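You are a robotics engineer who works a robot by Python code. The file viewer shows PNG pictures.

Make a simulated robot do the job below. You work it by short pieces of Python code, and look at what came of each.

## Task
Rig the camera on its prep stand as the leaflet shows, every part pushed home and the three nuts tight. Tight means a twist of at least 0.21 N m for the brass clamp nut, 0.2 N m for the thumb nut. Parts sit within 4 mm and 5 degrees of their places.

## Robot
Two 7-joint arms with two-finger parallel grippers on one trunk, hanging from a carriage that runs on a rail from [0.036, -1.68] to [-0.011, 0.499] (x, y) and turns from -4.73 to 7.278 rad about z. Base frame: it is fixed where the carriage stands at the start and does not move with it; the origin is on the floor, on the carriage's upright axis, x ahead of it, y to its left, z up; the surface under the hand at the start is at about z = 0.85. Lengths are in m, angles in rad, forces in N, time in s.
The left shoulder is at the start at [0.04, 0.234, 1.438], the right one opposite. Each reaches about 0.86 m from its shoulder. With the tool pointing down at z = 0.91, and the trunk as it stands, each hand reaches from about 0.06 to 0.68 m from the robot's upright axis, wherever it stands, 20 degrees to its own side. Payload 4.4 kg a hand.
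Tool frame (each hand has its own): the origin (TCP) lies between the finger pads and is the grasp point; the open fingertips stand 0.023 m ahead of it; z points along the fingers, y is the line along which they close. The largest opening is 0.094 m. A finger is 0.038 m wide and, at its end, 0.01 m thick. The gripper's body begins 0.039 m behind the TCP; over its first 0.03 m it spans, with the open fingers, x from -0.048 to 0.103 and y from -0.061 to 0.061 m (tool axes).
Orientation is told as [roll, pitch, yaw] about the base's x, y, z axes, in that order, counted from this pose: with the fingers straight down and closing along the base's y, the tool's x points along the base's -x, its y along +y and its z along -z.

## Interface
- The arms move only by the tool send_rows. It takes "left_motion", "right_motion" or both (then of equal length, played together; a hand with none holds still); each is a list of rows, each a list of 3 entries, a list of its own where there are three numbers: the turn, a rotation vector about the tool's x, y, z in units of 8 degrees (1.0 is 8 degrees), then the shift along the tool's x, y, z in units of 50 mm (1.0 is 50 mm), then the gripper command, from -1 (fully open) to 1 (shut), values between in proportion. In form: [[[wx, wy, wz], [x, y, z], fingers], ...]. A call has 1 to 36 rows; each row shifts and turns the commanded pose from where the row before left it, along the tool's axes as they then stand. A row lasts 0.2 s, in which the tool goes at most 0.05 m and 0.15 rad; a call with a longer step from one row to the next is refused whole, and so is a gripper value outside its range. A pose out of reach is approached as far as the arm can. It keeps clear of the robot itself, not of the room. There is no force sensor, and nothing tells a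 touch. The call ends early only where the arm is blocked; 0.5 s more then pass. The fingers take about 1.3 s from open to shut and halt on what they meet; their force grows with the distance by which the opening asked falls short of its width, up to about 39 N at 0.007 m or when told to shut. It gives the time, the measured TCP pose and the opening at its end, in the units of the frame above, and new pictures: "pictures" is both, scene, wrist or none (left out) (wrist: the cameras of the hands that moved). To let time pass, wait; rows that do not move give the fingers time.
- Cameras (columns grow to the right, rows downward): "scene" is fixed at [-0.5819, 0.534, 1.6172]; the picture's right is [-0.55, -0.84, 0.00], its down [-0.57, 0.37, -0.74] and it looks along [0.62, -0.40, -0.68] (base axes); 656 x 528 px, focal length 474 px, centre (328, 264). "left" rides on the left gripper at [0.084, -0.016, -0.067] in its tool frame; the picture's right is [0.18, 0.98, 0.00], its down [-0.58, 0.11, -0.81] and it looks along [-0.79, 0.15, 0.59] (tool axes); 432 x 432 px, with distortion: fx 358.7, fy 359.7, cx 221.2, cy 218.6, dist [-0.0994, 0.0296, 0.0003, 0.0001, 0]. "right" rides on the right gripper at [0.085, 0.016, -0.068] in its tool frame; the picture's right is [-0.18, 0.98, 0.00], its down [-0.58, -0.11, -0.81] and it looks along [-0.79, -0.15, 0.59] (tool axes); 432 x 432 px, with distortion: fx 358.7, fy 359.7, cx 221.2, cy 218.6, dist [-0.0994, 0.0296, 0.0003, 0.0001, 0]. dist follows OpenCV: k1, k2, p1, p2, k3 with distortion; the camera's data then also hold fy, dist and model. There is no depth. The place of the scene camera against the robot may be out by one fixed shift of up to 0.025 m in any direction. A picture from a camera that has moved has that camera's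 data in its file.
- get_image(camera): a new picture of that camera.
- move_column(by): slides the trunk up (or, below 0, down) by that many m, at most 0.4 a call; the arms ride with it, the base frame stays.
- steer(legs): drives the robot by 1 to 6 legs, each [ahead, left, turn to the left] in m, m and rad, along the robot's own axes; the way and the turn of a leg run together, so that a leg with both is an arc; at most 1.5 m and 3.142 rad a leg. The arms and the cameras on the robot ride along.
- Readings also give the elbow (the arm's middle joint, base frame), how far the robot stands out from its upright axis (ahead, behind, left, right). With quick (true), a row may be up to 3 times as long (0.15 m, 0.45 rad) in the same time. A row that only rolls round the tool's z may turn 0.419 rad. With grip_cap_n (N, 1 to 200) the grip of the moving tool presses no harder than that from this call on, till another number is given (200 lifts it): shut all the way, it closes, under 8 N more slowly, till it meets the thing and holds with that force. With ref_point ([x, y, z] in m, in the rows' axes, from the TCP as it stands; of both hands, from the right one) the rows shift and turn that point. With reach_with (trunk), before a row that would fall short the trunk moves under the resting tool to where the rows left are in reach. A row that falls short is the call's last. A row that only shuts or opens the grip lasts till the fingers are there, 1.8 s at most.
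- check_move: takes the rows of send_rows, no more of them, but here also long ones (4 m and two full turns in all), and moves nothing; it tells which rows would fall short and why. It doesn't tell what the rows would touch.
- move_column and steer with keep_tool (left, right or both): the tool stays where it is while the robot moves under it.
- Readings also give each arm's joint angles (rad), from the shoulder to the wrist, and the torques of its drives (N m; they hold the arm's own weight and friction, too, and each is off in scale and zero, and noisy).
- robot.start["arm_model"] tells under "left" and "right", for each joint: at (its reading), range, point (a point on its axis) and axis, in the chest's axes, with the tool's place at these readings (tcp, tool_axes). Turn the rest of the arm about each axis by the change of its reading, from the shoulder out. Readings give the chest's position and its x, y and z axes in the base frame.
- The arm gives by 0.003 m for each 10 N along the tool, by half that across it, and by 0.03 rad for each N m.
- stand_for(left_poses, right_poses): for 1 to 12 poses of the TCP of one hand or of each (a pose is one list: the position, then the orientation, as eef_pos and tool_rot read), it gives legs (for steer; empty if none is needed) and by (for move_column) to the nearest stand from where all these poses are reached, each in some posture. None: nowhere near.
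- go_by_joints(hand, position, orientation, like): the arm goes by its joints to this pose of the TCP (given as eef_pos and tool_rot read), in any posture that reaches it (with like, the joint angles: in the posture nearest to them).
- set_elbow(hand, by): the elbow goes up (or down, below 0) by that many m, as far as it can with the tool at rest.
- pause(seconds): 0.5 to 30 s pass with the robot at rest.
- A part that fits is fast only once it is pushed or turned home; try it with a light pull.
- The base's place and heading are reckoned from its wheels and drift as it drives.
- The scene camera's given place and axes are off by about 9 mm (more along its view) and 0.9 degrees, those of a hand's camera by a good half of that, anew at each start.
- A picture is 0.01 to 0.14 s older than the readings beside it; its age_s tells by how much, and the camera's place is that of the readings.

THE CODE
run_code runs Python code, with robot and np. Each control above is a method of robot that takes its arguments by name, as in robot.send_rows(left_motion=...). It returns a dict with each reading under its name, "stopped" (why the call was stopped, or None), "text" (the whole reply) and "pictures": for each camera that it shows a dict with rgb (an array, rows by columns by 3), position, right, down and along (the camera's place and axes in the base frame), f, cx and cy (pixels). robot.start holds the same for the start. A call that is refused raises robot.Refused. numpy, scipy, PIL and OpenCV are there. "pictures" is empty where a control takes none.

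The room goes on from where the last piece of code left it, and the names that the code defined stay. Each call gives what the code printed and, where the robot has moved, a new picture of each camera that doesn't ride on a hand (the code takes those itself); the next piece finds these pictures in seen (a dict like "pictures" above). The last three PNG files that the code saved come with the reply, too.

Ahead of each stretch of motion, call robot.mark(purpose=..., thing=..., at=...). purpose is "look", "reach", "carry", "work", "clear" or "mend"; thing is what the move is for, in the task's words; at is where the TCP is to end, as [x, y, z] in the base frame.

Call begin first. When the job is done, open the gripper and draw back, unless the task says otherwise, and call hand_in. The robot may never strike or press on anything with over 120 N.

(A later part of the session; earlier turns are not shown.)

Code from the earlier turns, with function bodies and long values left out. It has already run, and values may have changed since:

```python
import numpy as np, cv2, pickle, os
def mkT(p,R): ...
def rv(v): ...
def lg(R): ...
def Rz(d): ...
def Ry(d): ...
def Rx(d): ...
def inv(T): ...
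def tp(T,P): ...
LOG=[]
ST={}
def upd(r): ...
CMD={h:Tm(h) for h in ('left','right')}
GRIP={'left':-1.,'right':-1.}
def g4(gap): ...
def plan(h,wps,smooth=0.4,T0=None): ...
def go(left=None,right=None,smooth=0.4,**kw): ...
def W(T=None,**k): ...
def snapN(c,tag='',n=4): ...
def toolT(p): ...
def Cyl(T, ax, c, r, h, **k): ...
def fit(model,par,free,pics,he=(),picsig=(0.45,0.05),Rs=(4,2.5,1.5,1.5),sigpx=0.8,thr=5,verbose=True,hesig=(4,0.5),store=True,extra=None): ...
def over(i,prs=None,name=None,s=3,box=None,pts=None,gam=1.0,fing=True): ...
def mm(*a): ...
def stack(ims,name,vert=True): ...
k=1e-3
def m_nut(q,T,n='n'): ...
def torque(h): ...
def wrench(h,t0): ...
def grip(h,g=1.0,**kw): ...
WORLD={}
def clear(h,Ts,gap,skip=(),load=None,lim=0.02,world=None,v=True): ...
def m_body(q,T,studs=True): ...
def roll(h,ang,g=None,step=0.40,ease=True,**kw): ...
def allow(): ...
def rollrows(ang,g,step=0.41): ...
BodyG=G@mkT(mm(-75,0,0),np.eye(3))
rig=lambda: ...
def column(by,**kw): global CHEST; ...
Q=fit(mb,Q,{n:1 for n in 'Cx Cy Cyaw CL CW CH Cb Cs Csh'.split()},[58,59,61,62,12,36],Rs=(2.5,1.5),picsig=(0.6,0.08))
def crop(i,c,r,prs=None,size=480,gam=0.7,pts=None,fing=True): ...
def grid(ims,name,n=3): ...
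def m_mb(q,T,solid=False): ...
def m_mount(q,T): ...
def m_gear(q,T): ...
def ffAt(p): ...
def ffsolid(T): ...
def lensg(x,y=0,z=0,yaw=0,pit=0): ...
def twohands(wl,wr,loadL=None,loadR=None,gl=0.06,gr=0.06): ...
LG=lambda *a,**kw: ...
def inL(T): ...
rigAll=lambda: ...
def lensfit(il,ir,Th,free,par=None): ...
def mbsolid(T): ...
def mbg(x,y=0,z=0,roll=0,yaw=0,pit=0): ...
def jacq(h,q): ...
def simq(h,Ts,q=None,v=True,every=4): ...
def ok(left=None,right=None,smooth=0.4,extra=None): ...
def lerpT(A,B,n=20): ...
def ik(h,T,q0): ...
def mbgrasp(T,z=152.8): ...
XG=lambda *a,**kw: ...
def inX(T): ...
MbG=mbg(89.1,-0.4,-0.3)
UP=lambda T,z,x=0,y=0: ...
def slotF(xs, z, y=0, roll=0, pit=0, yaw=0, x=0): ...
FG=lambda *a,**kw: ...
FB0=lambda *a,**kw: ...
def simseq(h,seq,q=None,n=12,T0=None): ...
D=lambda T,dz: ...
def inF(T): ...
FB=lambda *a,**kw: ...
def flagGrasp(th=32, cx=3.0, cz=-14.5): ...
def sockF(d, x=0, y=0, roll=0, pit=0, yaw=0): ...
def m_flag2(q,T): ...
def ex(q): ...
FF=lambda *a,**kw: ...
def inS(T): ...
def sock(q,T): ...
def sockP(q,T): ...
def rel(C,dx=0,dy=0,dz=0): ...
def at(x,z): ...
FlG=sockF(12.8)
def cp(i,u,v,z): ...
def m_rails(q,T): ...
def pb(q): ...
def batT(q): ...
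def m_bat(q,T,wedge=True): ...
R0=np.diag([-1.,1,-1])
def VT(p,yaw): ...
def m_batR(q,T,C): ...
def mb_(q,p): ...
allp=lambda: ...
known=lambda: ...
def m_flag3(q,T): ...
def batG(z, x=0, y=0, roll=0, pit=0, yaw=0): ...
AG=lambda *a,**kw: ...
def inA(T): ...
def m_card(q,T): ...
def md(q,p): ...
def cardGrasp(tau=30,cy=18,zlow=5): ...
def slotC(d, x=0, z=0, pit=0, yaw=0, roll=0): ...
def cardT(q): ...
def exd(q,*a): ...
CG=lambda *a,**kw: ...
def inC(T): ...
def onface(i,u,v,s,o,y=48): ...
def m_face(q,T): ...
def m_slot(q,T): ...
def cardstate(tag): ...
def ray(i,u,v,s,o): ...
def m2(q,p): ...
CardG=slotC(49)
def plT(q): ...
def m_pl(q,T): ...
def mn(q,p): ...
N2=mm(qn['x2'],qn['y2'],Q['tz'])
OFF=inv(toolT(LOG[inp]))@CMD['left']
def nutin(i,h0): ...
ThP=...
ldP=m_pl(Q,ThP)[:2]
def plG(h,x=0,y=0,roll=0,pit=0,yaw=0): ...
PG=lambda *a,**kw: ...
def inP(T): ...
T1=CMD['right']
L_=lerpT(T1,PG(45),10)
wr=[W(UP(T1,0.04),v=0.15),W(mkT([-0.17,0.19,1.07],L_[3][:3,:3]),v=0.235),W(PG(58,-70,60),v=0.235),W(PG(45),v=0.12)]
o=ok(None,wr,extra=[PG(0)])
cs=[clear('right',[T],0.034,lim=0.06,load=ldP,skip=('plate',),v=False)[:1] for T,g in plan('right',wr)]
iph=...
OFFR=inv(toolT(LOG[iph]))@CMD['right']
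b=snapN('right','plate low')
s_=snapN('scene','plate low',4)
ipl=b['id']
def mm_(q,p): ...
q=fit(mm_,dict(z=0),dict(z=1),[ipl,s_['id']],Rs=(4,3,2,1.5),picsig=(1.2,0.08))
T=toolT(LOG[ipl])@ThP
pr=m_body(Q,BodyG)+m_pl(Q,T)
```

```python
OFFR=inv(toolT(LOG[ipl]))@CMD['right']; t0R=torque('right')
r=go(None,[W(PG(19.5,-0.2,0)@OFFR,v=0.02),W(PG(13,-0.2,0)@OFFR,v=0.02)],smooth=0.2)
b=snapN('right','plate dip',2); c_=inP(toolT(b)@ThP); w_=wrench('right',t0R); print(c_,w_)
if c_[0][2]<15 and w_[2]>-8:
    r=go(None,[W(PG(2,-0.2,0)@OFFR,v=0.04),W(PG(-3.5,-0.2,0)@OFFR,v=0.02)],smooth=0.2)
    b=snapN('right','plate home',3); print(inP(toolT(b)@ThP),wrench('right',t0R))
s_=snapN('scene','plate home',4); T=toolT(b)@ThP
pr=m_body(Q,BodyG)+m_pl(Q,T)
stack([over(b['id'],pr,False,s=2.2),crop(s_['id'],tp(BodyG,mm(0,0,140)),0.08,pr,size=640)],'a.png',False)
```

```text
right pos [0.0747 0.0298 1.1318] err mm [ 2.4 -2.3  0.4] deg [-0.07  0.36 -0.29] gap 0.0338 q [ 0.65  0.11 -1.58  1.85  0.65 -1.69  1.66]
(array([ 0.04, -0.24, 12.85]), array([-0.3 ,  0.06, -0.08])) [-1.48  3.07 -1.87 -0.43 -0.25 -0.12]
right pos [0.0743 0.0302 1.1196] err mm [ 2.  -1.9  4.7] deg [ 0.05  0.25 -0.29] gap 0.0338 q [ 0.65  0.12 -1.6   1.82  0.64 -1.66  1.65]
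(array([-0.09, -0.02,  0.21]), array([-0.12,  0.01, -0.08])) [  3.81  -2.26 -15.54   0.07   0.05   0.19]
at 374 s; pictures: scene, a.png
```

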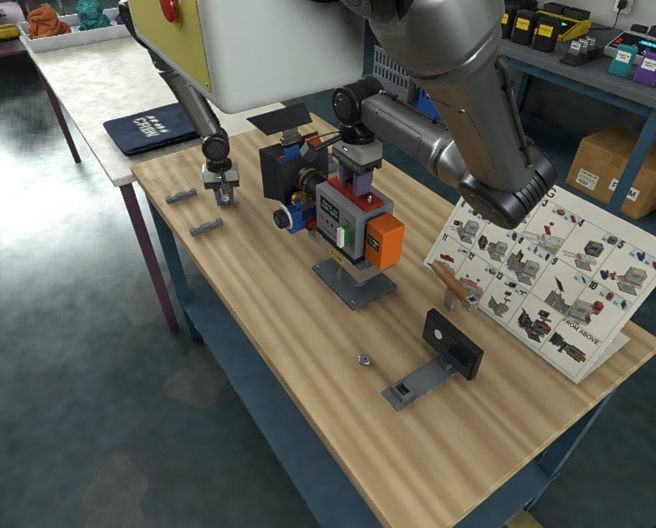

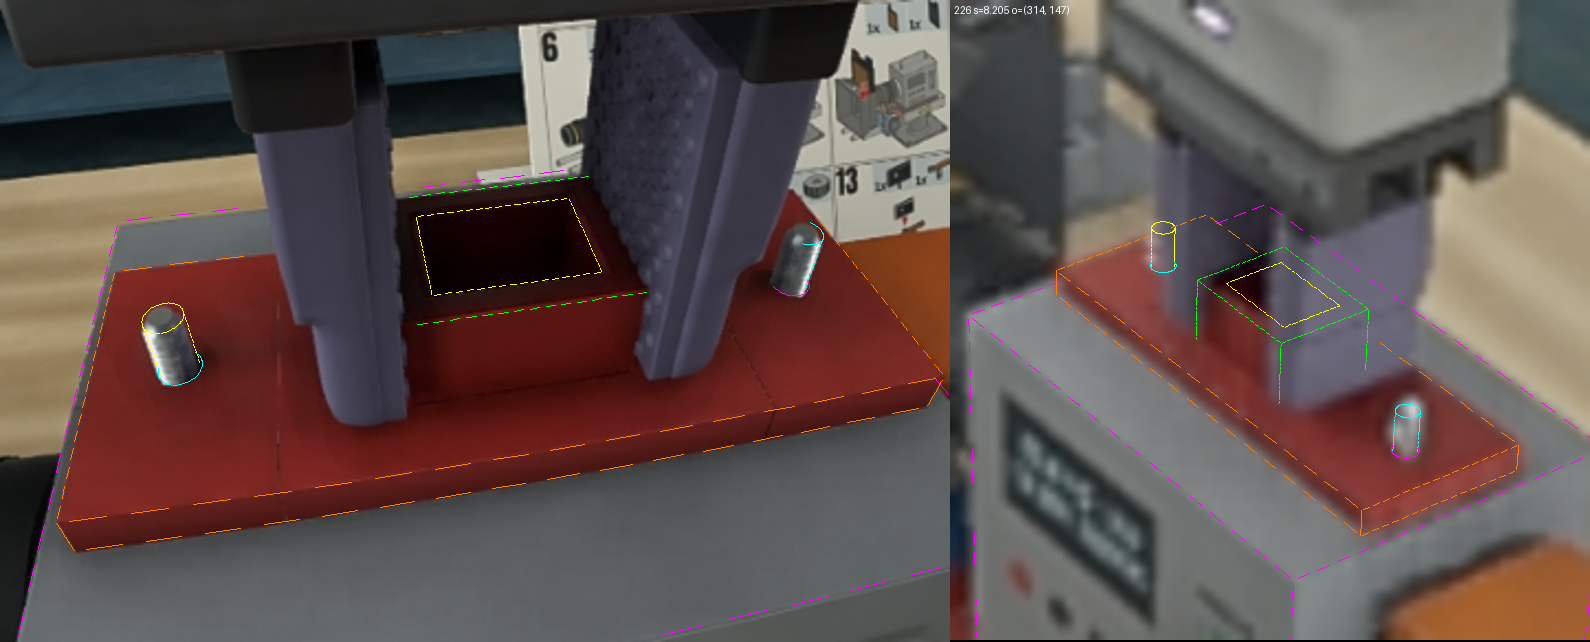

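```python
PlG=plG(0); WORLD['plate']=m_pl(Q,PlG)[:2]
ThN1=mkT(mm(-0.4,0.1,26.3),R0)
def nutG(sx,h,yaw,x=0,y=0): # nut frame, its bottom h above the plate
    return mkT(tp(BodyG,mm(sx+x,y,Q['CH']+Q['Pt']+h)),Rz(yaw))
NL=lambda h,yaw=15,**kw: nutG(51,h,yaw,**kw)@inv(ThN1)
Trel=PG(-0.3,-0.2,0)@OFFR
Gn2=VT(N2+[0,0,0.0258],10); L_=lerpT(Trel,Gn2,10)
wr=[W(UP(Trel,0.035),v=0.12),W(mkT([-0.02,0.09,1.165],L_[2][:3,:3]),v=0.2,w=0.7),W(mkT([-0.135,0.16,1.06],L_[7][:3,:3]),v=0.22,w=0.7),W(UP(Gn2,0.045),v=0.2,w=0.7)]
T1=CMD['left']; L2=lerpT(T1,NL(16),10)
wl=[W(UP(T1,0.04),v=0.12),W(mkT([0.49,0.21,1.10],L2[0][:3,:3]),v=0.22),W(mkT([0.36,0.19,1.20],L2[2][:3,:3]),v=0.22),W(NL(45,x=40,y=50),v=0.22),W(NL(17),v=0.1)]
o=ok(wl,wr); print(o)
ldN=[Cyl(ThN1,'z',mm(0,0,0),0.013,(0,0.0127))]
print([clear('left',[T],0.024,lim=0.06,load=ldN,skip=('nut1',),v=False)[:1] for T,g in plan('left',wl)])
print([clear('right',[T],0.046,lim=0.06,v=False)[:1] for T,g in plan('right',wr)])
twohands(wl,wr,gl=0.024,gr=0.046)
simseq('left',[w_['T'] if isinstance(w_,dict) else w_[0] for w_ in wl])
```

```text
(False, 'left hand would fall short: row 11, 12, 13, 14, 15, 16, 17 (row 11: joint 4 at its end (1 is at the shoulder); short by 0.013 m and 0.017 rad; the last pose is in reach with the trunk moved by -0.45 m; with reach_with the robot looks for a place from which the rows are in reach)')
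[[(4.7, 'LOAD', 'table')], [(23.4, 'LOAD', 'table')], [(54.1, 'LOAD', 'table')], [], [], [], [], [(58.7, 'body', 'flag')], [(51.5, 'rail', 'flag')], [(55.3, 'fin-', 'flag')], [(48.9, 'tip-', 'flag')], [(47.1, 'tip-', 'flag')], [(45.6, 'tip-', 'flag')], [(51.2, 'tip-', 'blue')], [(46.2, 'tip-', 'blue')], [], [(40.3, 'tip-', 'body')], [(26.3, 'tip-', 'body')], [(14.3, 'LOAD', 'body')], [(9.2, 'LOAD', 'body')], [(10.3, 'tip+', 'plate')]]
[[(3.6, 'tip+', 'plate')], [(6.5, 'tip+', 'plate')], [(20.1, 'tip+', 'plate')], [(24.9, 'tip+', 'plate')], [(35.9, 'tip+', 'plate')], [(53.3, 'tip+', 'plate')], [(49.1, 'tip+', 'body')], [(41.7, 'tip-', 'battery')], [(39.8, 'tip-', 'battery')], [(51.2, 'tip-', 'battery')], [], [], [], [], [(54.6, 'rail', 'monitor')], [(41.9, 'body', 'monitor')], [(36.2, 'tip+', 'nut2')]]
hands apart [100, 100, 100, 100, 100, 100, 100, 100, 100, 100, 100, 100, 100, 100, 100, 100, 100, 100, 100, 100, 100]
[0.528 0.152 0.915] [-0.12  1.12 -1.13  1.33  0.91 -0.36  1.63] err 0.0
[0.49 0.21 1.1 ] [-0.6   1.64 -0.92  2.08  0.12 -0.45  2.71] err 0.0
[0.36 0.19 1.2 ] [-0.51  1.68 -0.87  2.51  0.23 -0.93  2.85] err 37.36
[0.164 0.082 1.164] [-0.11  0.65 -0.81  2.44  0.36 -1.84  2.88] err 46.23
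[0.125 0.032 1.136] [ 0.03  0.52 -0.85  2.24  0.37 -1.83  2.85] err 0.0
at 374 s; pictures: scene
```

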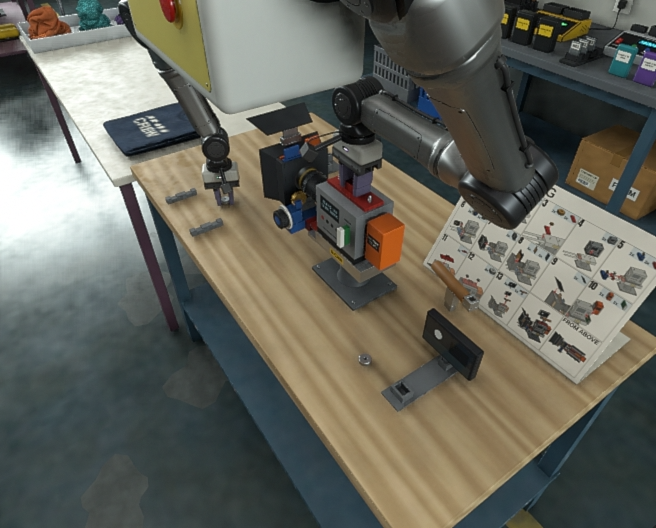

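```python
robot.mark(purpose='clear',thing='top plate',at=list(UP(Trel,0.05)[:3,3]))
r=go(None,[W(Trel,g=g4(0.046),t=0.4)],smooth=0.2); r=column(0.05)
T1=CMD['left']; TR1=CMD['right']
wr=[W(mkT([-0.02,0.09,1.17],L_[2][:3,:3]),v=0.2,w=0.7),W(mkT([-0.135,0.16,1.06],L_[7][:3,:3]),v=0.22,w=0.7),W(UP(Gn2,0.045),v=0.2,w=0.7)]
wl=[W(mkT([0.49,0.20,1.04],L2[0][:3,:3]),v=0.22),W(mkT([0.36,0.21,1.12],L2[2][:3,:3]),v=0.22),W(mkT([0.22,0.17,1.15],L2[6][:3,:3]),v=0.22),W(NL(35,x=15,y=40),v=0.2),W(NL(17),v=0.08)]
o=ok(wl,wr); print(o)
print([clear('left',[T],0.024,lim=0.06,load=ldN,skip=('nut1',),v=False)[:1] for T,g in plan('left',wl)])
print([clear('right',[T],0.046,lim=0.06,v=False)[:1] for T,g in plan('right',wr)])
twohands(wl,wr,gl=0.024,gr=0.046)
simseq('left',[w_['T'] if isinstance(w_,dict) else w_[0] for w_ in wl])
```

```text
right pos [0.0741 0.0285 1.1182] err mm [ 1.8 -3.6  0.1] deg [ 0.05  0.25 -0.29] gap 0.046 q [ 0.65  0.12 -1.6   1.81  0.64 -1.65  1.65]
hands rose 0.04864999999999986 chest 0.04739999999999989 travel 0.05 None
left pos [0.5257 0.1541 0.9254] err mm [-1.8  2.5  0.9] deg [ 0.06 -0.17  0.2 ] gap 0.0233 q [-0.06  1.   -1.2   1.15  1.02 -0.3   1.51]
right pos [0.0735 0.0296 1.1665] err mm [ 1.2 -2.5 -1.6] deg [ 0.05  0.25 -0.29] gap 0.046 q [ 0.65  0.11 -1.6   1.81  0.64 -1.65  1.65]
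(True, 'every row is in reach')
[[(58.8, 'LOAD', 'table')], [], [], [(58.4, 'body', 'flag')], [(44.5, 'body', 'flag')], [(35.5, 'body', 'flag')], [(30.7, 'body', 'flag')], [(38.0, 'rail', 'flag')], [(51.8, 'rail', 'flag')], [], [], [], [(45.6, 'tip-', 'body')], [(32.5, 'tip-', 'body')], [(21.5, 'tip-', 'body')], [(12.0, 'LOAD', 'body')], [(9.4, 'LOAD', 'body')], [(10.3, 'tip+', 'plate')]]
[[(35.4, 'tip+', 'plate')], [(35.7, 'tip+', 'plate')], [(37.3, 'tip+', 'plate')], [(49.9, 'tip+', 'plate')], [(57.1, 'tip+', 'body')], [(51.5, 'tip+', 'body')], [(42.4, 'tip-', 'battery')], [(43.1, 'tip-', 'battery')], [(56.3, 'tip-', 'battery')], [], [], [], [], [(52.9, 'rail', 'monitor')], [(41.9, 'body', 'monitor')], [(36.2, 'tip+', 'nut2')]]
hands apart [100, 100, 100, 100, 100, 100, 100, 100, 100, 100, 100, 100, 100, 100, 100, 100, 100, 100]
[0.49 0.2  1.04] [-0.48  1.29 -0.87  1.73  0.46 -0.46  2.17] err 0.0
[0.36 0.21 1.12] [-0.63  1.27 -0.75  2.21  0.21 -0.9   2.57] err 0.0
[0.22 0.17 1.15] [-0.45  0.85 -0.77  2.37  0.18 -1.45  2.68] err 0.0
[0.139 0.072 1.154] [-0.19  0.51 -0.76  2.24  0.22 -1.74  2.74] err 0.0
[0.125 0.032 1.136] [-0.09  0.44 -0.76  2.1   0.25 -1.72  2.7 ] err 0.0
at 376 s; pictures: scene
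```

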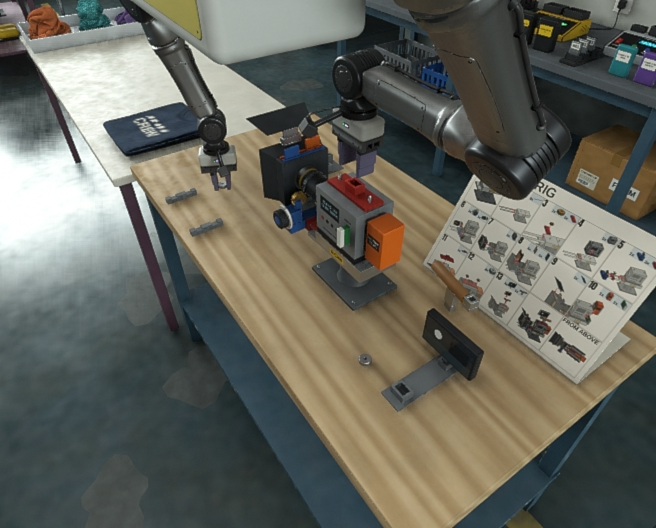

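```python
YL=24
NL=lambda h,yaw=YL,**kw: nutG(51,h,yaw,**kw)@inv(ThN1)
L2=lerpT(T1,NL(17),10)
wl=[W(mkT([0.49,0.20,1.04],L2[0][:3,:3]),v=0.22),W(mkT([0.36,0.215,1.12],L2[2][:3,:3]),v=0.22),W(mkT([0.22,0.175,1.15],L2[6][:3,:3]),v=0.22),W(NL(35,x=15,y=40),v=0.2),W(NL(17)@OFF,v=0.08)]
o=ok(wl,wr); print(o)
if o[0]:
    robot.mark(purpose='carry',thing='thumb nut',at=list(NL(5)[:3,3]))
    r=go(wl,wr); a=snapN('left','nut1 stage'); b=snapN('right','nut2 pre'); s_=snapN('scene','nut1 stage',4); ins=a['id']; in2=b['id']
    def inN(T,sx=51):
        X=inv(nutG(sx,0,1.24))@T; return np.round(X[:3,3]*1e3,2),np.round(np.degrees(X[:2,2]),2)
    print(inN(toolT(a)@ThN1))
    pr=m_nut(Q,toolT(a)@ThN1,'m')+m_pl(Q,PlG)+m_body(Q,BodyG)+m_mb(Q,MbG)+m_flag2(Q,FlG)
    stack([over(ins,pr,False,s=2.2),over(in2,m_nut(Q,mkT(N2,np.eye(3)),'m'),False,s=2.2)],'a.png',False)
```

```text
(True, 'every row is in reach')
left pos [0.1254 0.0344 1.1366] err mm [-3.3  3.1  2.1] deg [-0.04  0.28  0.13] gap 0.0233 q [-0.22  0.3  -0.58  2.11  0.13 -1.75  2.65]
right pos [-0.1448  0.151   0.9217] err mm [ 1.9 -1.4  1.1] deg [-0.07  0.05 -0.2 ] gap 0.046 q [ 0.54  0.4  -2.18  1.47  0.3  -0.88  0.2 ]
(array([ 0.19,  2.91, 17.98]), array([0.32, 0.11]))
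at 380 s; pictures: scene, a.png
```

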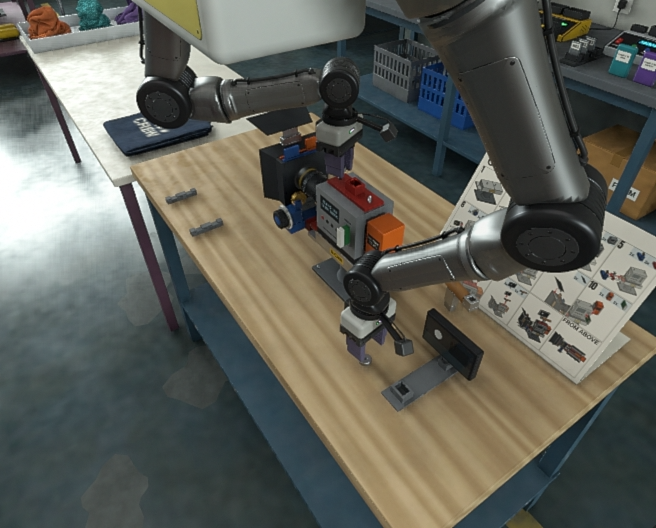

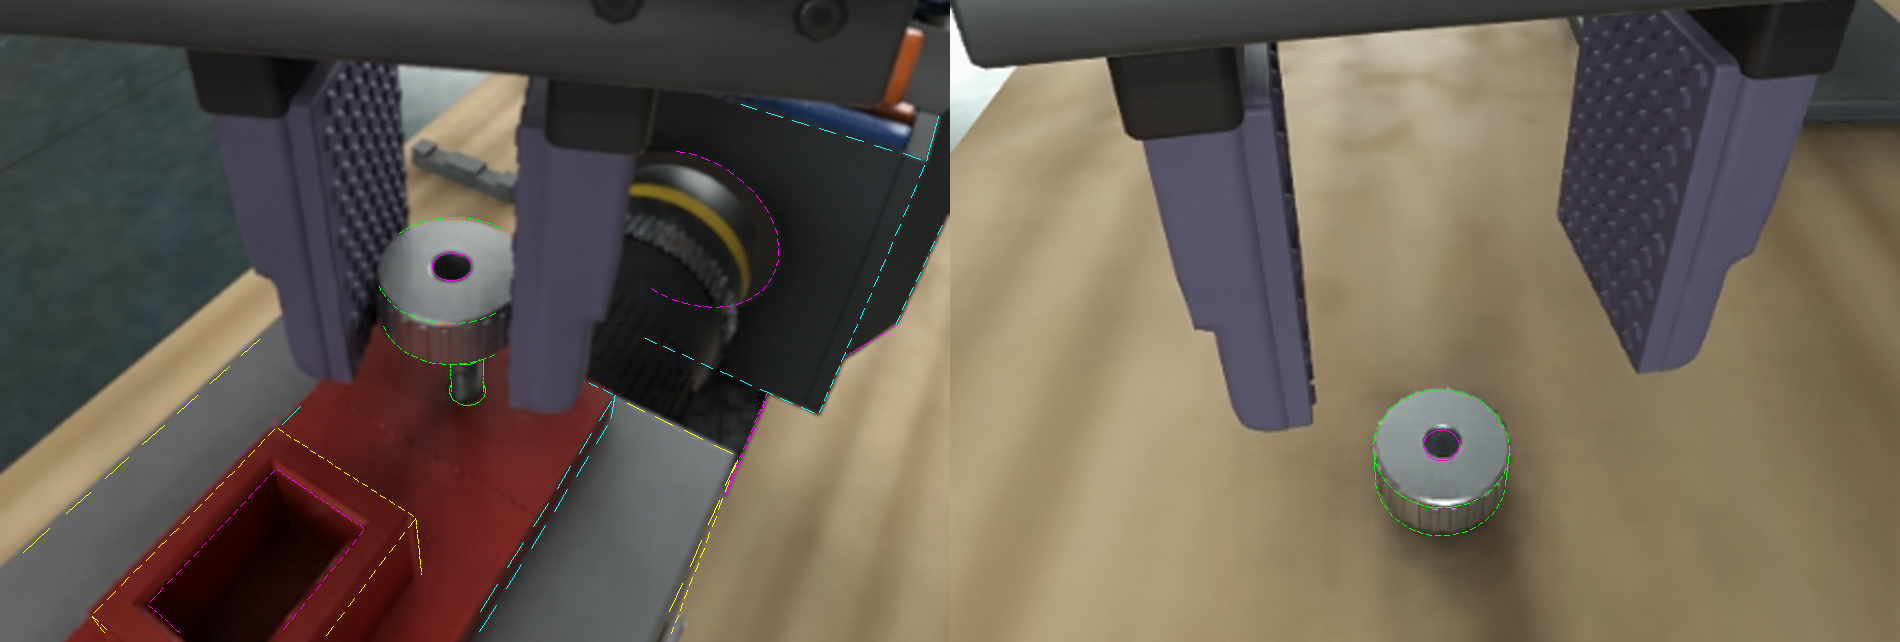

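```python
def regTop(i,Th,h='left',v=False,Rs=(4,3,2,1.5)):
    def m(q,p): return m_pl(Q,PlG)+m_body(Q,BodyG)+([dict(x,occ=True) for x in m_nut(Q,p['Tt']@Th,'m')[:1]] if Th is not None else [])
    fit(m,dict(z=0),dict(z=1),[i],Rs=Rs,picsig=(1.2,0.08),verbose=v)
regTop(ins,ThN1,v=True); c_=inN(toolT(LOG[ins])@ThN1); print(c_)
OFF=inv(toolT(LOG[ins]))@CMD['left']; t0L=torque('left')
r=go([W(NL(14)@OFF,v=0.025),W(NL(7)@OFF,v=0.02)],smooth=0.2)
a=snapN('left','nut1 on'); regTop(a['id'],ThN1); print(inN(toolT(a)@ThN1),wrench('left',t0L))
pr=m_nut(Q,toolT(a)@ThN1,'m')+m_pl(Q,PlG)+m_body(Q,BodyG)
stack([over(a['id'],pr,False,s=2.2),crop(a['id'],(toolT(a)@ThN1)[:3,3]+[0,0,0.005],0.025,None,size=640)],'a.png',False)
```

```text
z=0.00(1.00)
 pic 227 n 177 med 0.3 dpose mm [ 0.54 -0.29 -1.03] deg [-0.    0.01 -0.01]
(array([ 0.72,  2.6 , 16.94]), array([0.33, 0.12]))
left pos [0.126  0.0318 1.1258] err mm [-1.9  3.2  1.2] deg [ 0.1  -0.28  0.17] gap 0.0233 q [-0.21  0.3  -0.59  2.07  0.12 -1.73  2.66]
(array([1.17, 0.32, 7.15]), array([-0.51, -0.1 ])) [-2.23 -3.93 -2.78  0.26 -0.02  0.02]
at 381 s; pictures: scene, a.png
```

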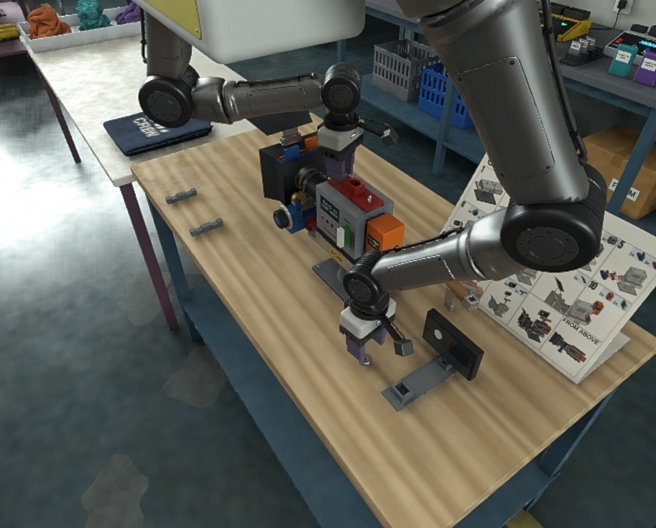

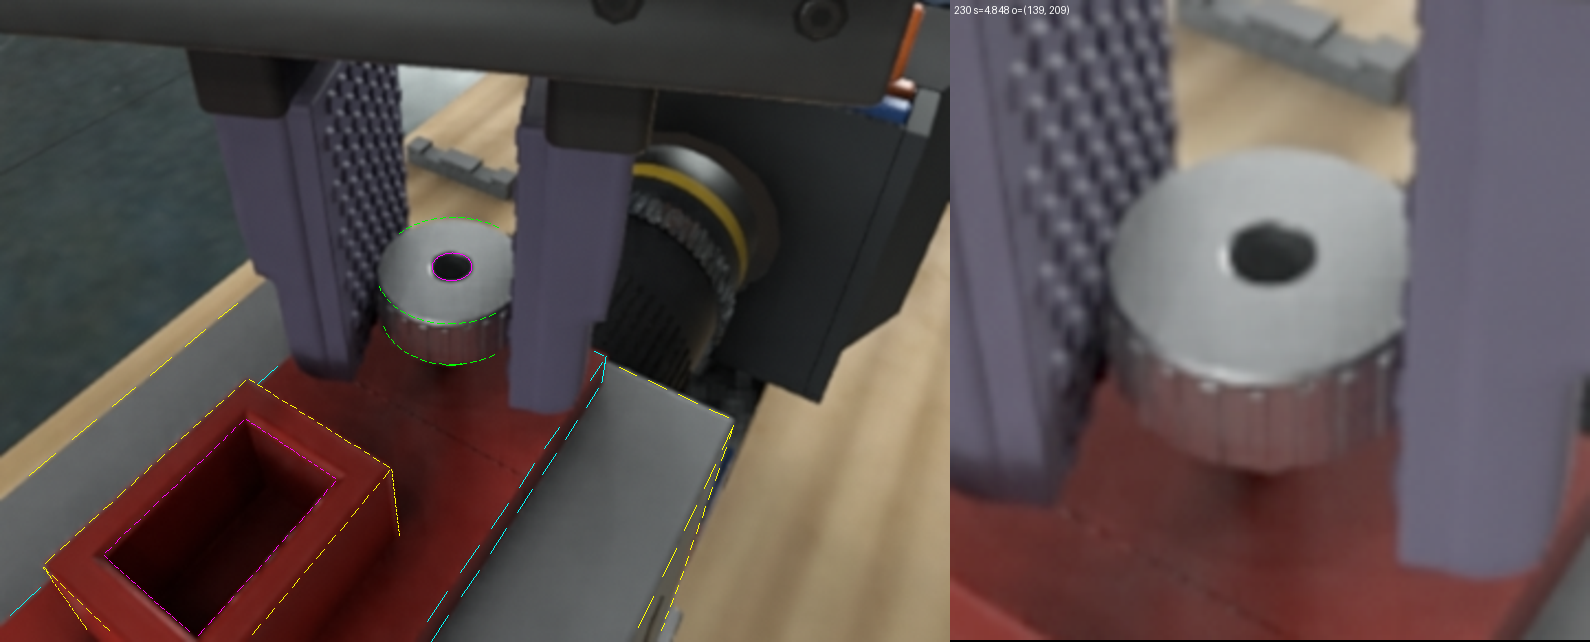

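```python
t0L=torque('left')
robot.mark(purpose='work',thing='thumb nut',at=list(NL(0)[:3,3]))
r=go([W(NL(1.5,x=-0.5,y=-0.2)@OFF,v=0.015)],smooth=0.2)
a=snapN('left','nut1 press'); regTop(a['id'],ThN1); print(inN(toolT(a)@ThN1),wrench('left',t0L)); allow()
clear('left',[toolT(a)@mkT([0,0,0.004],rv([0,0,t])) for t in np.linspace(0,6.28,40)],0.0295,lim=0.03)
```

```text
left pos [0.1258 0.0325 1.1247] err mm [-1.6  4.1  5.6] deg [ 0.15 -0.38  0.17] gap 0.0233 q [-0.21  0.3  -0.6   2.06  0.12 -1.72  2.66]
(array([1.81, 0.91, 4.02]), array([-0.58, -0.18])) [-2.94 -1.41 -6.51  0.07 -0.17 -0.02]
["left joints allow a turn about the tool's z of: [6.283, -0.873]"]
  clear: tip+/plate 3.0, tip-/plate 3.0, fin+/plate 8.3, fin-/plate 8.3, tip+/body 10.1, tip-/body 10.1, fin+/body 18.0, fin-/body 18.0
at 382 s; pictures: scene
```

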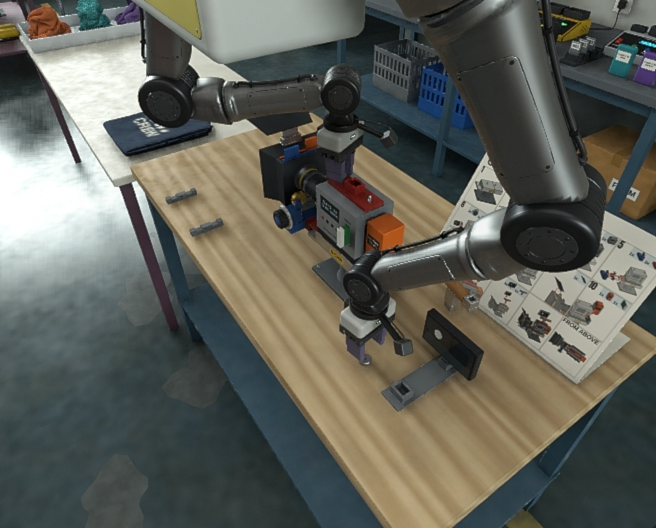

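```python
def hraw(h,Th,sx):
    T=mkT(ST[h+'_eef_pos'],toolT(LOG[-1])[:3,:3]) if False else None
def nutstate(h,Th,sx,tag):
    a=snapN(h,tag,3); raw=inN(toolT(a)@Th,sx)[0]; print(tag,'raw',raw,'gap',ST[h+'_finger_gap'],'q',np.round(ST[h+'_joint angles'],2),'tq',np.round(torque(h),2)); return a
print(np.round(torque('left'),2))
r=roll('left',5.5)
a=nutstate('left',ThN1,51,'nut1 t1'); allow()
pr=m_nut(Q,toolT(a)@ThN1,'m')+m_pl(Q,PlG)+m_body(Q,BodyG)
stack([over(a['id'],pr,False,s=2.2),crop(a['id'],(toolT(a)@ThN1)[:3,3]+[0,0,0.005],0.025,None,size=640)],'a.png',False)
```

```text
[ 1.77 -0.89 -2.37  3.4   0.05  0.81  0.  ]
nut1 t1 raw [-0.07  0.97  3.38] gap 0.0233 q [ 1.02  0.56 -2.16  2.06  0.66 -1.15 -1.65] tq [11.99  0.47  2.12  1.02 -0.68 -0.02  0.09]
["left joints allow a turn about the tool's z of: [1.745, -6.283]"]
at 386 s; pictures: scene, a.png
```

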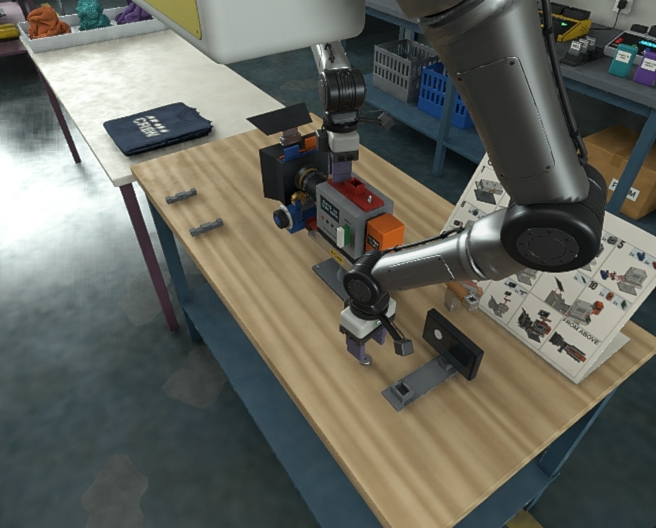

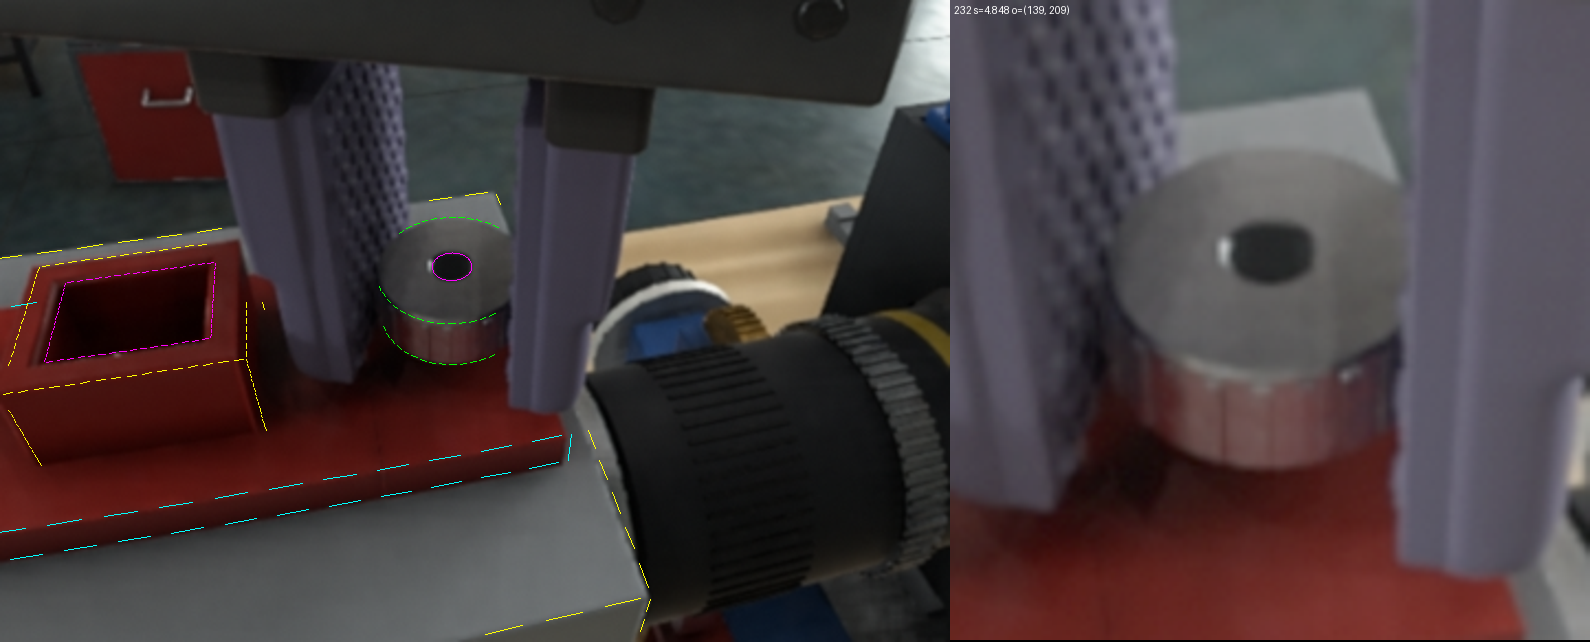

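```python
def unwind(h,back,gopen=0.030):
    go_=g4(gopen); rows=[[[0,0,0],[0,0,0],go_]]+rollrows(-back,go_)
    r=robot.send_rows(**{h+'_motion':rows}); upd(r); ST['text']=r['text']; GRIP[h]=go_; CMD[h]=CMD[h]@mkT([0,0,0],rv([0,0,-back]))
    if r['stopped']: print('STOPPED',r['text'])
def turn(h,fwd,cap=20,shift=None):
    rows=([[[0,0,0],list(np.array(shift)/0.05),float(GRIP[h])]] if shift is not None else [])+[[[0,0,0],[0,0,0],1.0]]+rollrows(fwd,1.0)
    r=robot.send_rows(**{h+'_motion':rows},grip_cap_n=cap); upd(r); ST['text']=r['text']; GRIP[h]=1.; CMD[h]=CMD[h]@mkT(shift if shift is not None else [0,0,0],rv([0,0,fwd]))
    if r['stopped']: print('STOPPED',r['text'])
def nutseen(i,sx,h0):
    # height of the nut on its stud, with the picture registered on the plate
    def m(q,p): return m_pl(Q,PlG)+m_body(Q,BodyG)+m_nut(Q,nutG(sx,q['h'],0),'m')
    q=fit(m,dict(h=h0),dict(h=2),[i],Rs=(6,4,3,2,1.5),picsig=(1.2,0.08),verbose=False)
    T=nutG(sx,q['h'],0); print('nut height',round(q['h'],2),'in tool',np.round(tp(inv(toolT(LOG[i])),T[:3,3])*1e3,2)); return q['h'],m(q,None)
unwind('left',5.9)
a=nutstate('left',ThN1,51,'nut1 b1'); allow(); h1,pr=nutseen(a['id'],51,4.5)
stack([over(a['id'],pr,False,s=2.2),crop(a['id'],nutG(51,10,0)[:3,3],0.025,None,size=640)],'a.png',False)
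```

```text
nut1 b1 raw [ 0.3  -0.09  1.33] gap 0.0305 q [-0.34  0.06 -0.36  2.05 -0.08 -1.72  2.74] tq [ 0.98 -1.82 -3.46  5.5  -0.19 -0.12 -0.04]
["left joints allow a turn about the tool's z of: [6.283, -0.524]"]
nut height 5.0 in tool [ 0.34 -0.04 21.78]
at 390 s; pictures: scene, a.png
```

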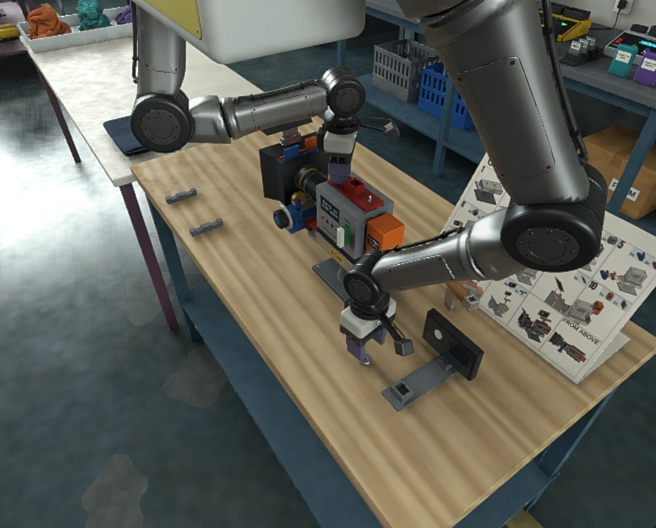

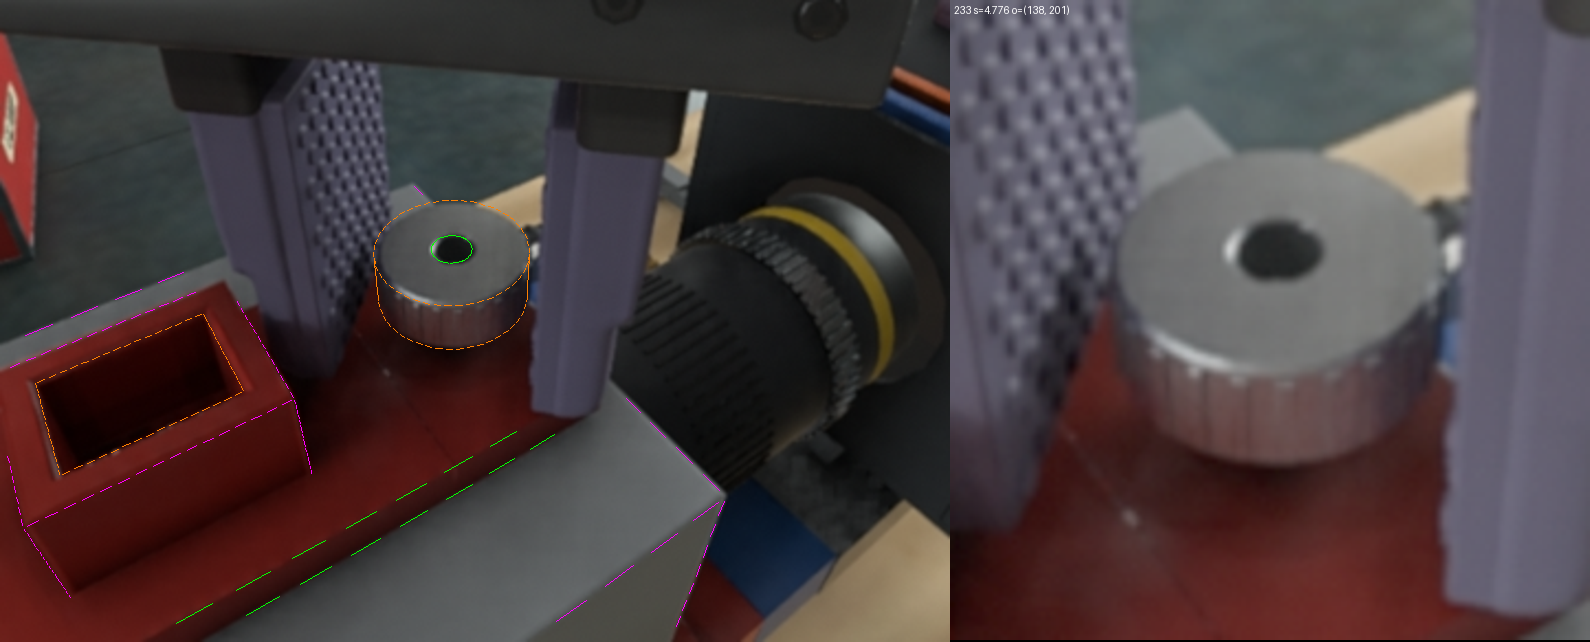

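```python
print(ST['left_elbow'])
turn('left',7.1,20); a=nutstate('left',ThN1,51,'nut1 t2'); allow(); print(ST['left_elbow']); h2,pr=nutseen(a['id'],51,4)
unwind('left',7.1); a=nutstate('left',ThN1,51,'nut1 b2'); allow(); print(ST['left_elbow']); h3,pr=nutseen(a['id'],51,4)
stack([over(a['id'],pr,False,s=2.2),crop(a['id'],nutG(51,10,0)[:3,3],0.025,None,size=640)],'a.png',False)
```

```text
[0.2357, 0.3366, 1.2665]
nut1 t2 raw [-0.13 -0.16  0.01] gap 0.0238 q [ 1.14  0.47 -2.33  2.05  0.67 -1.04 -2.71] tq [14.41  1.22  2.22  3.64 -0.02 -0.48  0.03]
["left joints allow a turn about the tool's z of: [0.524, -6.283]"]
[0.3768, -0.0657, 1.4687]
nut height 3.85 in tool [-1.1  -0.06 22.54]
nut1 b2 raw [1.01 0.06 2.32] gap 0.0303 q [-0.37 -0.04 -0.28  2.06 -0.14 -1.71  2.63] tq [ 0.83 -3.07 -4.13  5.29 -0.12 -0.02 -0.02]
["left joints allow a turn about the tool's z of: [6.283, -0.349]"]
[0.2043, 0.3463, 1.2706]
nut height 4.18 in tool [ 0.41  1.2  23.39]
at 399 s; pictures: scene, a.png
```

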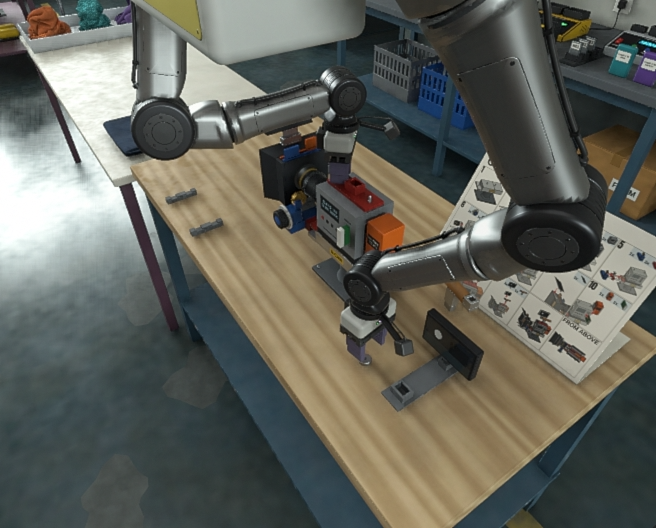

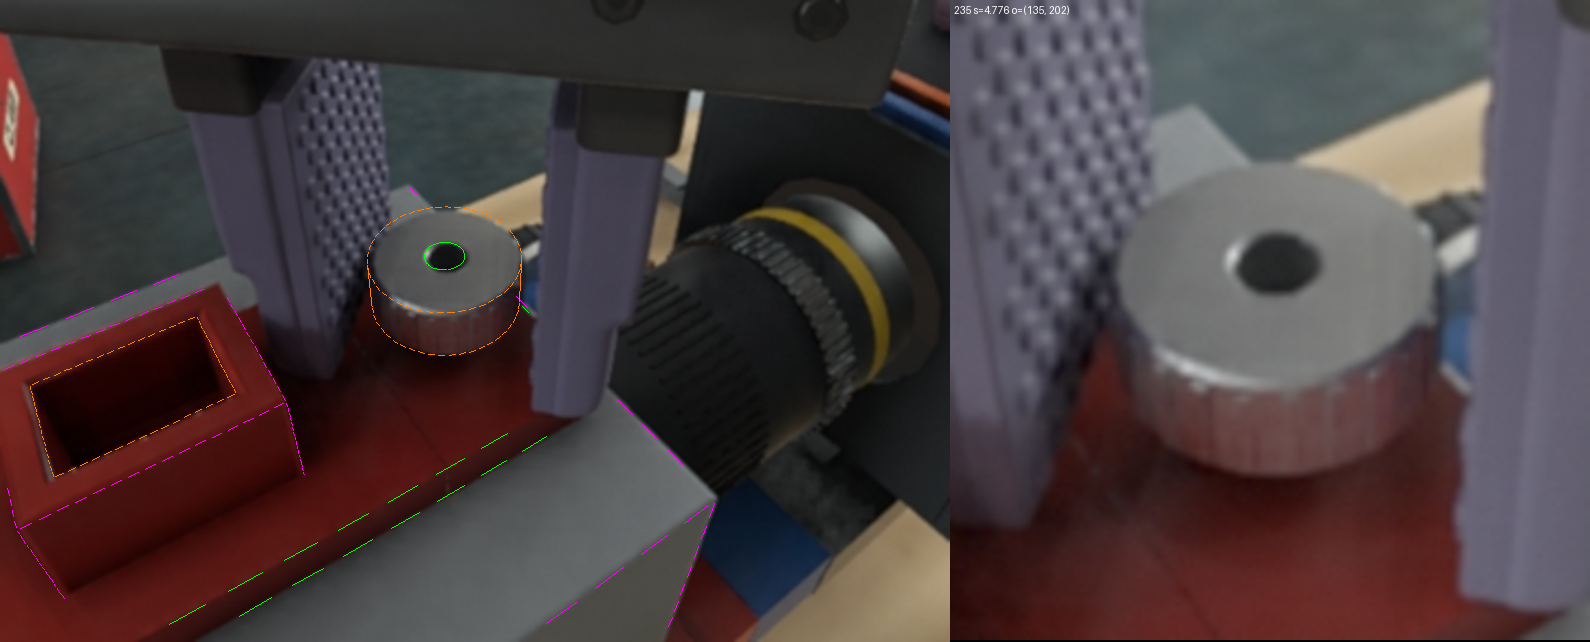

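```python
turn('left',7.1,20); a=nutstate('left',ThN1,51,'nut1 t3'); h,pr=nutseen(a['id'],51,3)
unwind('left',7.0); a=nutstate('left',ThN1,51,'nut1 b3'); h,pr=nutseen(a['id'],51,3)
turn('left',7.0,20); a=nutstate('left',ThN1,51,'nut1 t4'); h,pr=nutseen(a['id'],51,2); allow()
stack([over(a['id'],pr,False,s=2.2),crop(a['id'],nutG(51,10,0)[:3,3],0.025,None,size=640)],'a.png',False)
```

```text
nut1 t3 raw [-0.15  0.55  0.85] gap 0.0238 q [ 1.11  0.49 -2.29  2.05  0.67 -1.07 -2.74] tq [13.61  0.96  2.32  2.41 -0.14 -0.41  0.03]
nut height 2.66 in tool [-1.04 -0.04 24.52]
nut1 b3 raw [ 0.65 -0.    1.55] gap 0.0299 q [-0.36 -0.01 -0.3   2.06 -0.13 -1.71  2.56] tq [ 0.73 -2.61 -4.11  4.88 -0.21 -0.1   0.02]
nut height 2.62 in tool [ 0.01  0.31 24.59]
nut1 t4 raw [-0.54 -0.18  1.59] gap 0.0237 q [ 1.11  0.49 -2.29  2.05  0.66 -1.07 -2.74] tq [13.52  1.33  2.4   1.82 -0.27 -0.41 -0.08]
nut height 1.84 in tool [-1.01 -0.07 26.22]
["left joints allow a turn about the tool's z of: [0.524, -6.283]"]
at 414 s; pictures: scene, a.png
```

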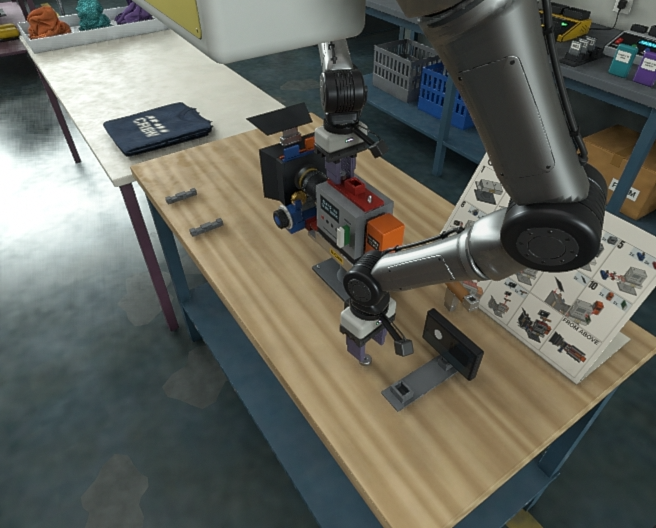

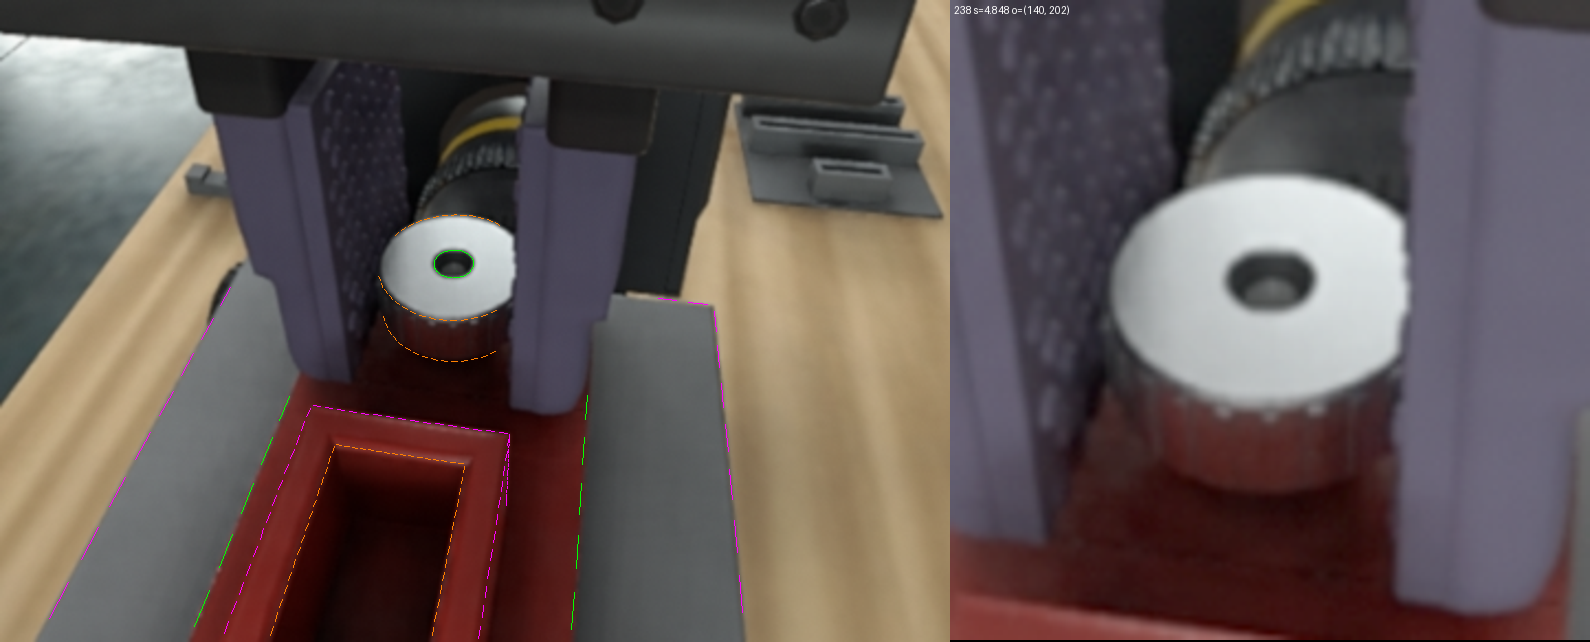

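```python
unwind('left',7.0); a=nutstate('left',ThN1,51,'nut1 b4'); h,pr=nutseen(a['id'],51,1.7); ib4=a['id']
turn('left',7.0,20); a=nutstate('left',ThN1,51,'nut1 t5'); h,pr=nutseen(a['id'],51,0.8); allow()
stack([crop(i,nutG(51,10,0)[:3,3],0.02,None,size=600) for i in (238,ib4,a['id'])],'a.png',False)
```

```text
nut1 b4 raw [ 0.58 -0.4   1.34] gap 0.0297 q [-0.36 -0.   -0.31  2.05 -0.12 -1.71  2.57] tq [ 1.04 -2.54 -3.83  5.54 -0.04 -0.11  0.11]
nut height 1.76 in tool [ 0.93  0.88 25.14]
nut1 t5 raw [ 0.03 -0.16  1.05] gap 0.0241 q [ 1.12  0.49 -2.3   2.06  0.66 -1.06 -2.73] tq [13.72 -0.17  2.37  1.75 -0.44  0.06 -0.06]
nut height 1.65 in tool [-0.55  0.05 25.83]
["left joints allow a turn about the tool's z of: [0.524, -6.283]"]
at 424 s; pictures: scene, a.png
```

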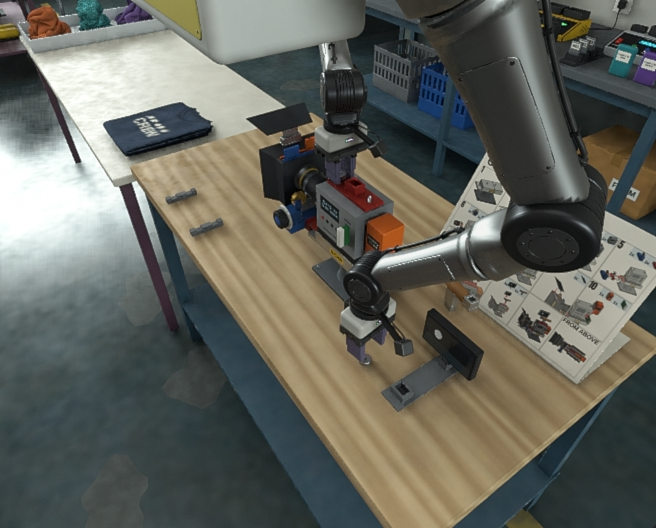

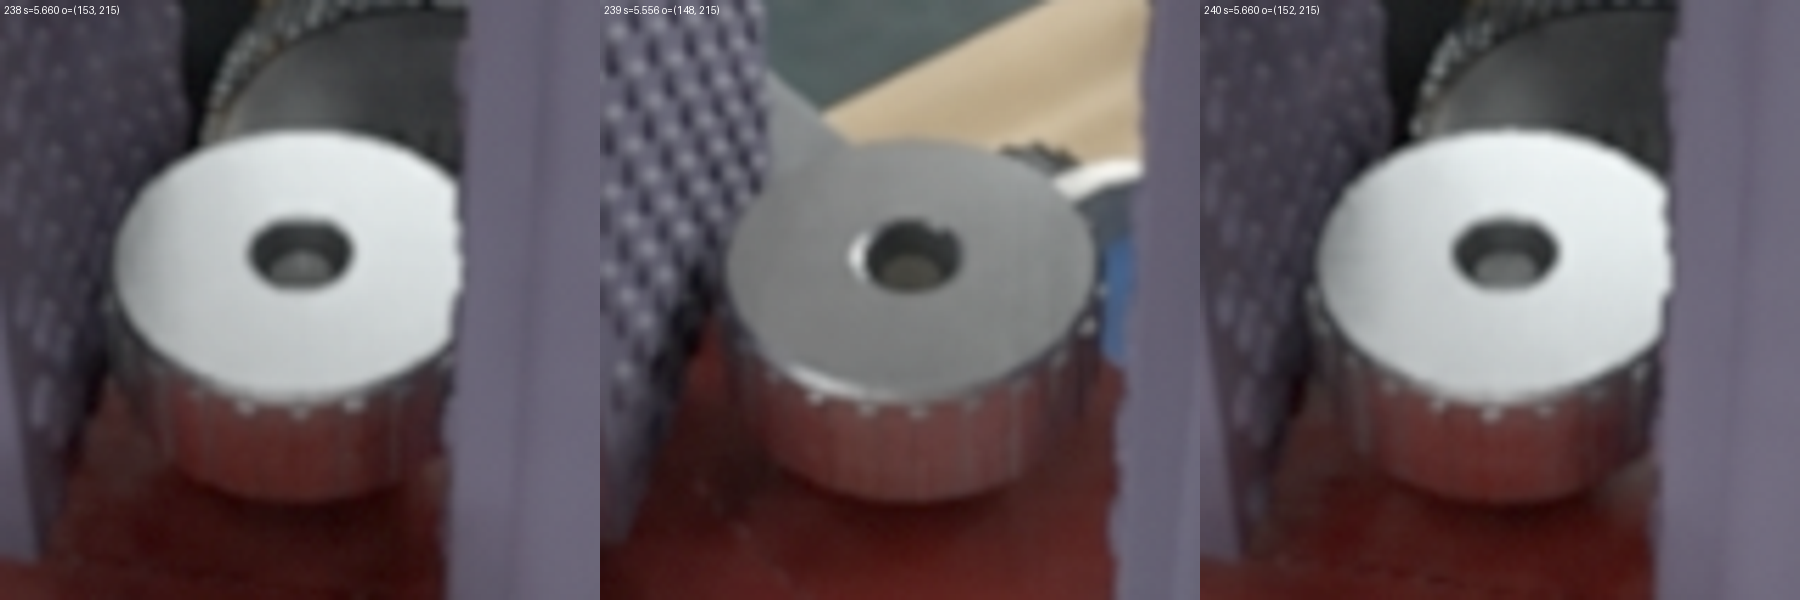

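```python
def t7n(h,n=12):
    v=[robot.get_image(camera=h)[h+'_joint torques'][6] for i in range(n)]; return round(float(np.mean(v)),3),round(float(np.std(v)),3)
try: print('before',t7n('left'))
except Exception as e: print(e)
r=grip('left',1.0,grip_cap_n=200); a0=snapN('left','n1 k0',3)
r=roll('left',0.42,step=0.15); print('at end',r['left_joint torques'][6],r['stopped'])
try: print('after',t7n('left'))
except Exception as e: print(e)
a1=snapN('left','n1 k1',3); allow()
stack([crop(i,nutG(51,8,0)[:3,3],0.018,None,size=800,gam=0.5) for i in (a0['id'],a1['id'])],'a.png',False)
```

```text
'left_joint torques'
left gap 0.0236
at end -0.16 None
'left_joint torques'
["left joints allow a turn about the tool's z of: [0.0, -6.283]"]
at 426 s; pictures: scene, a.png
```

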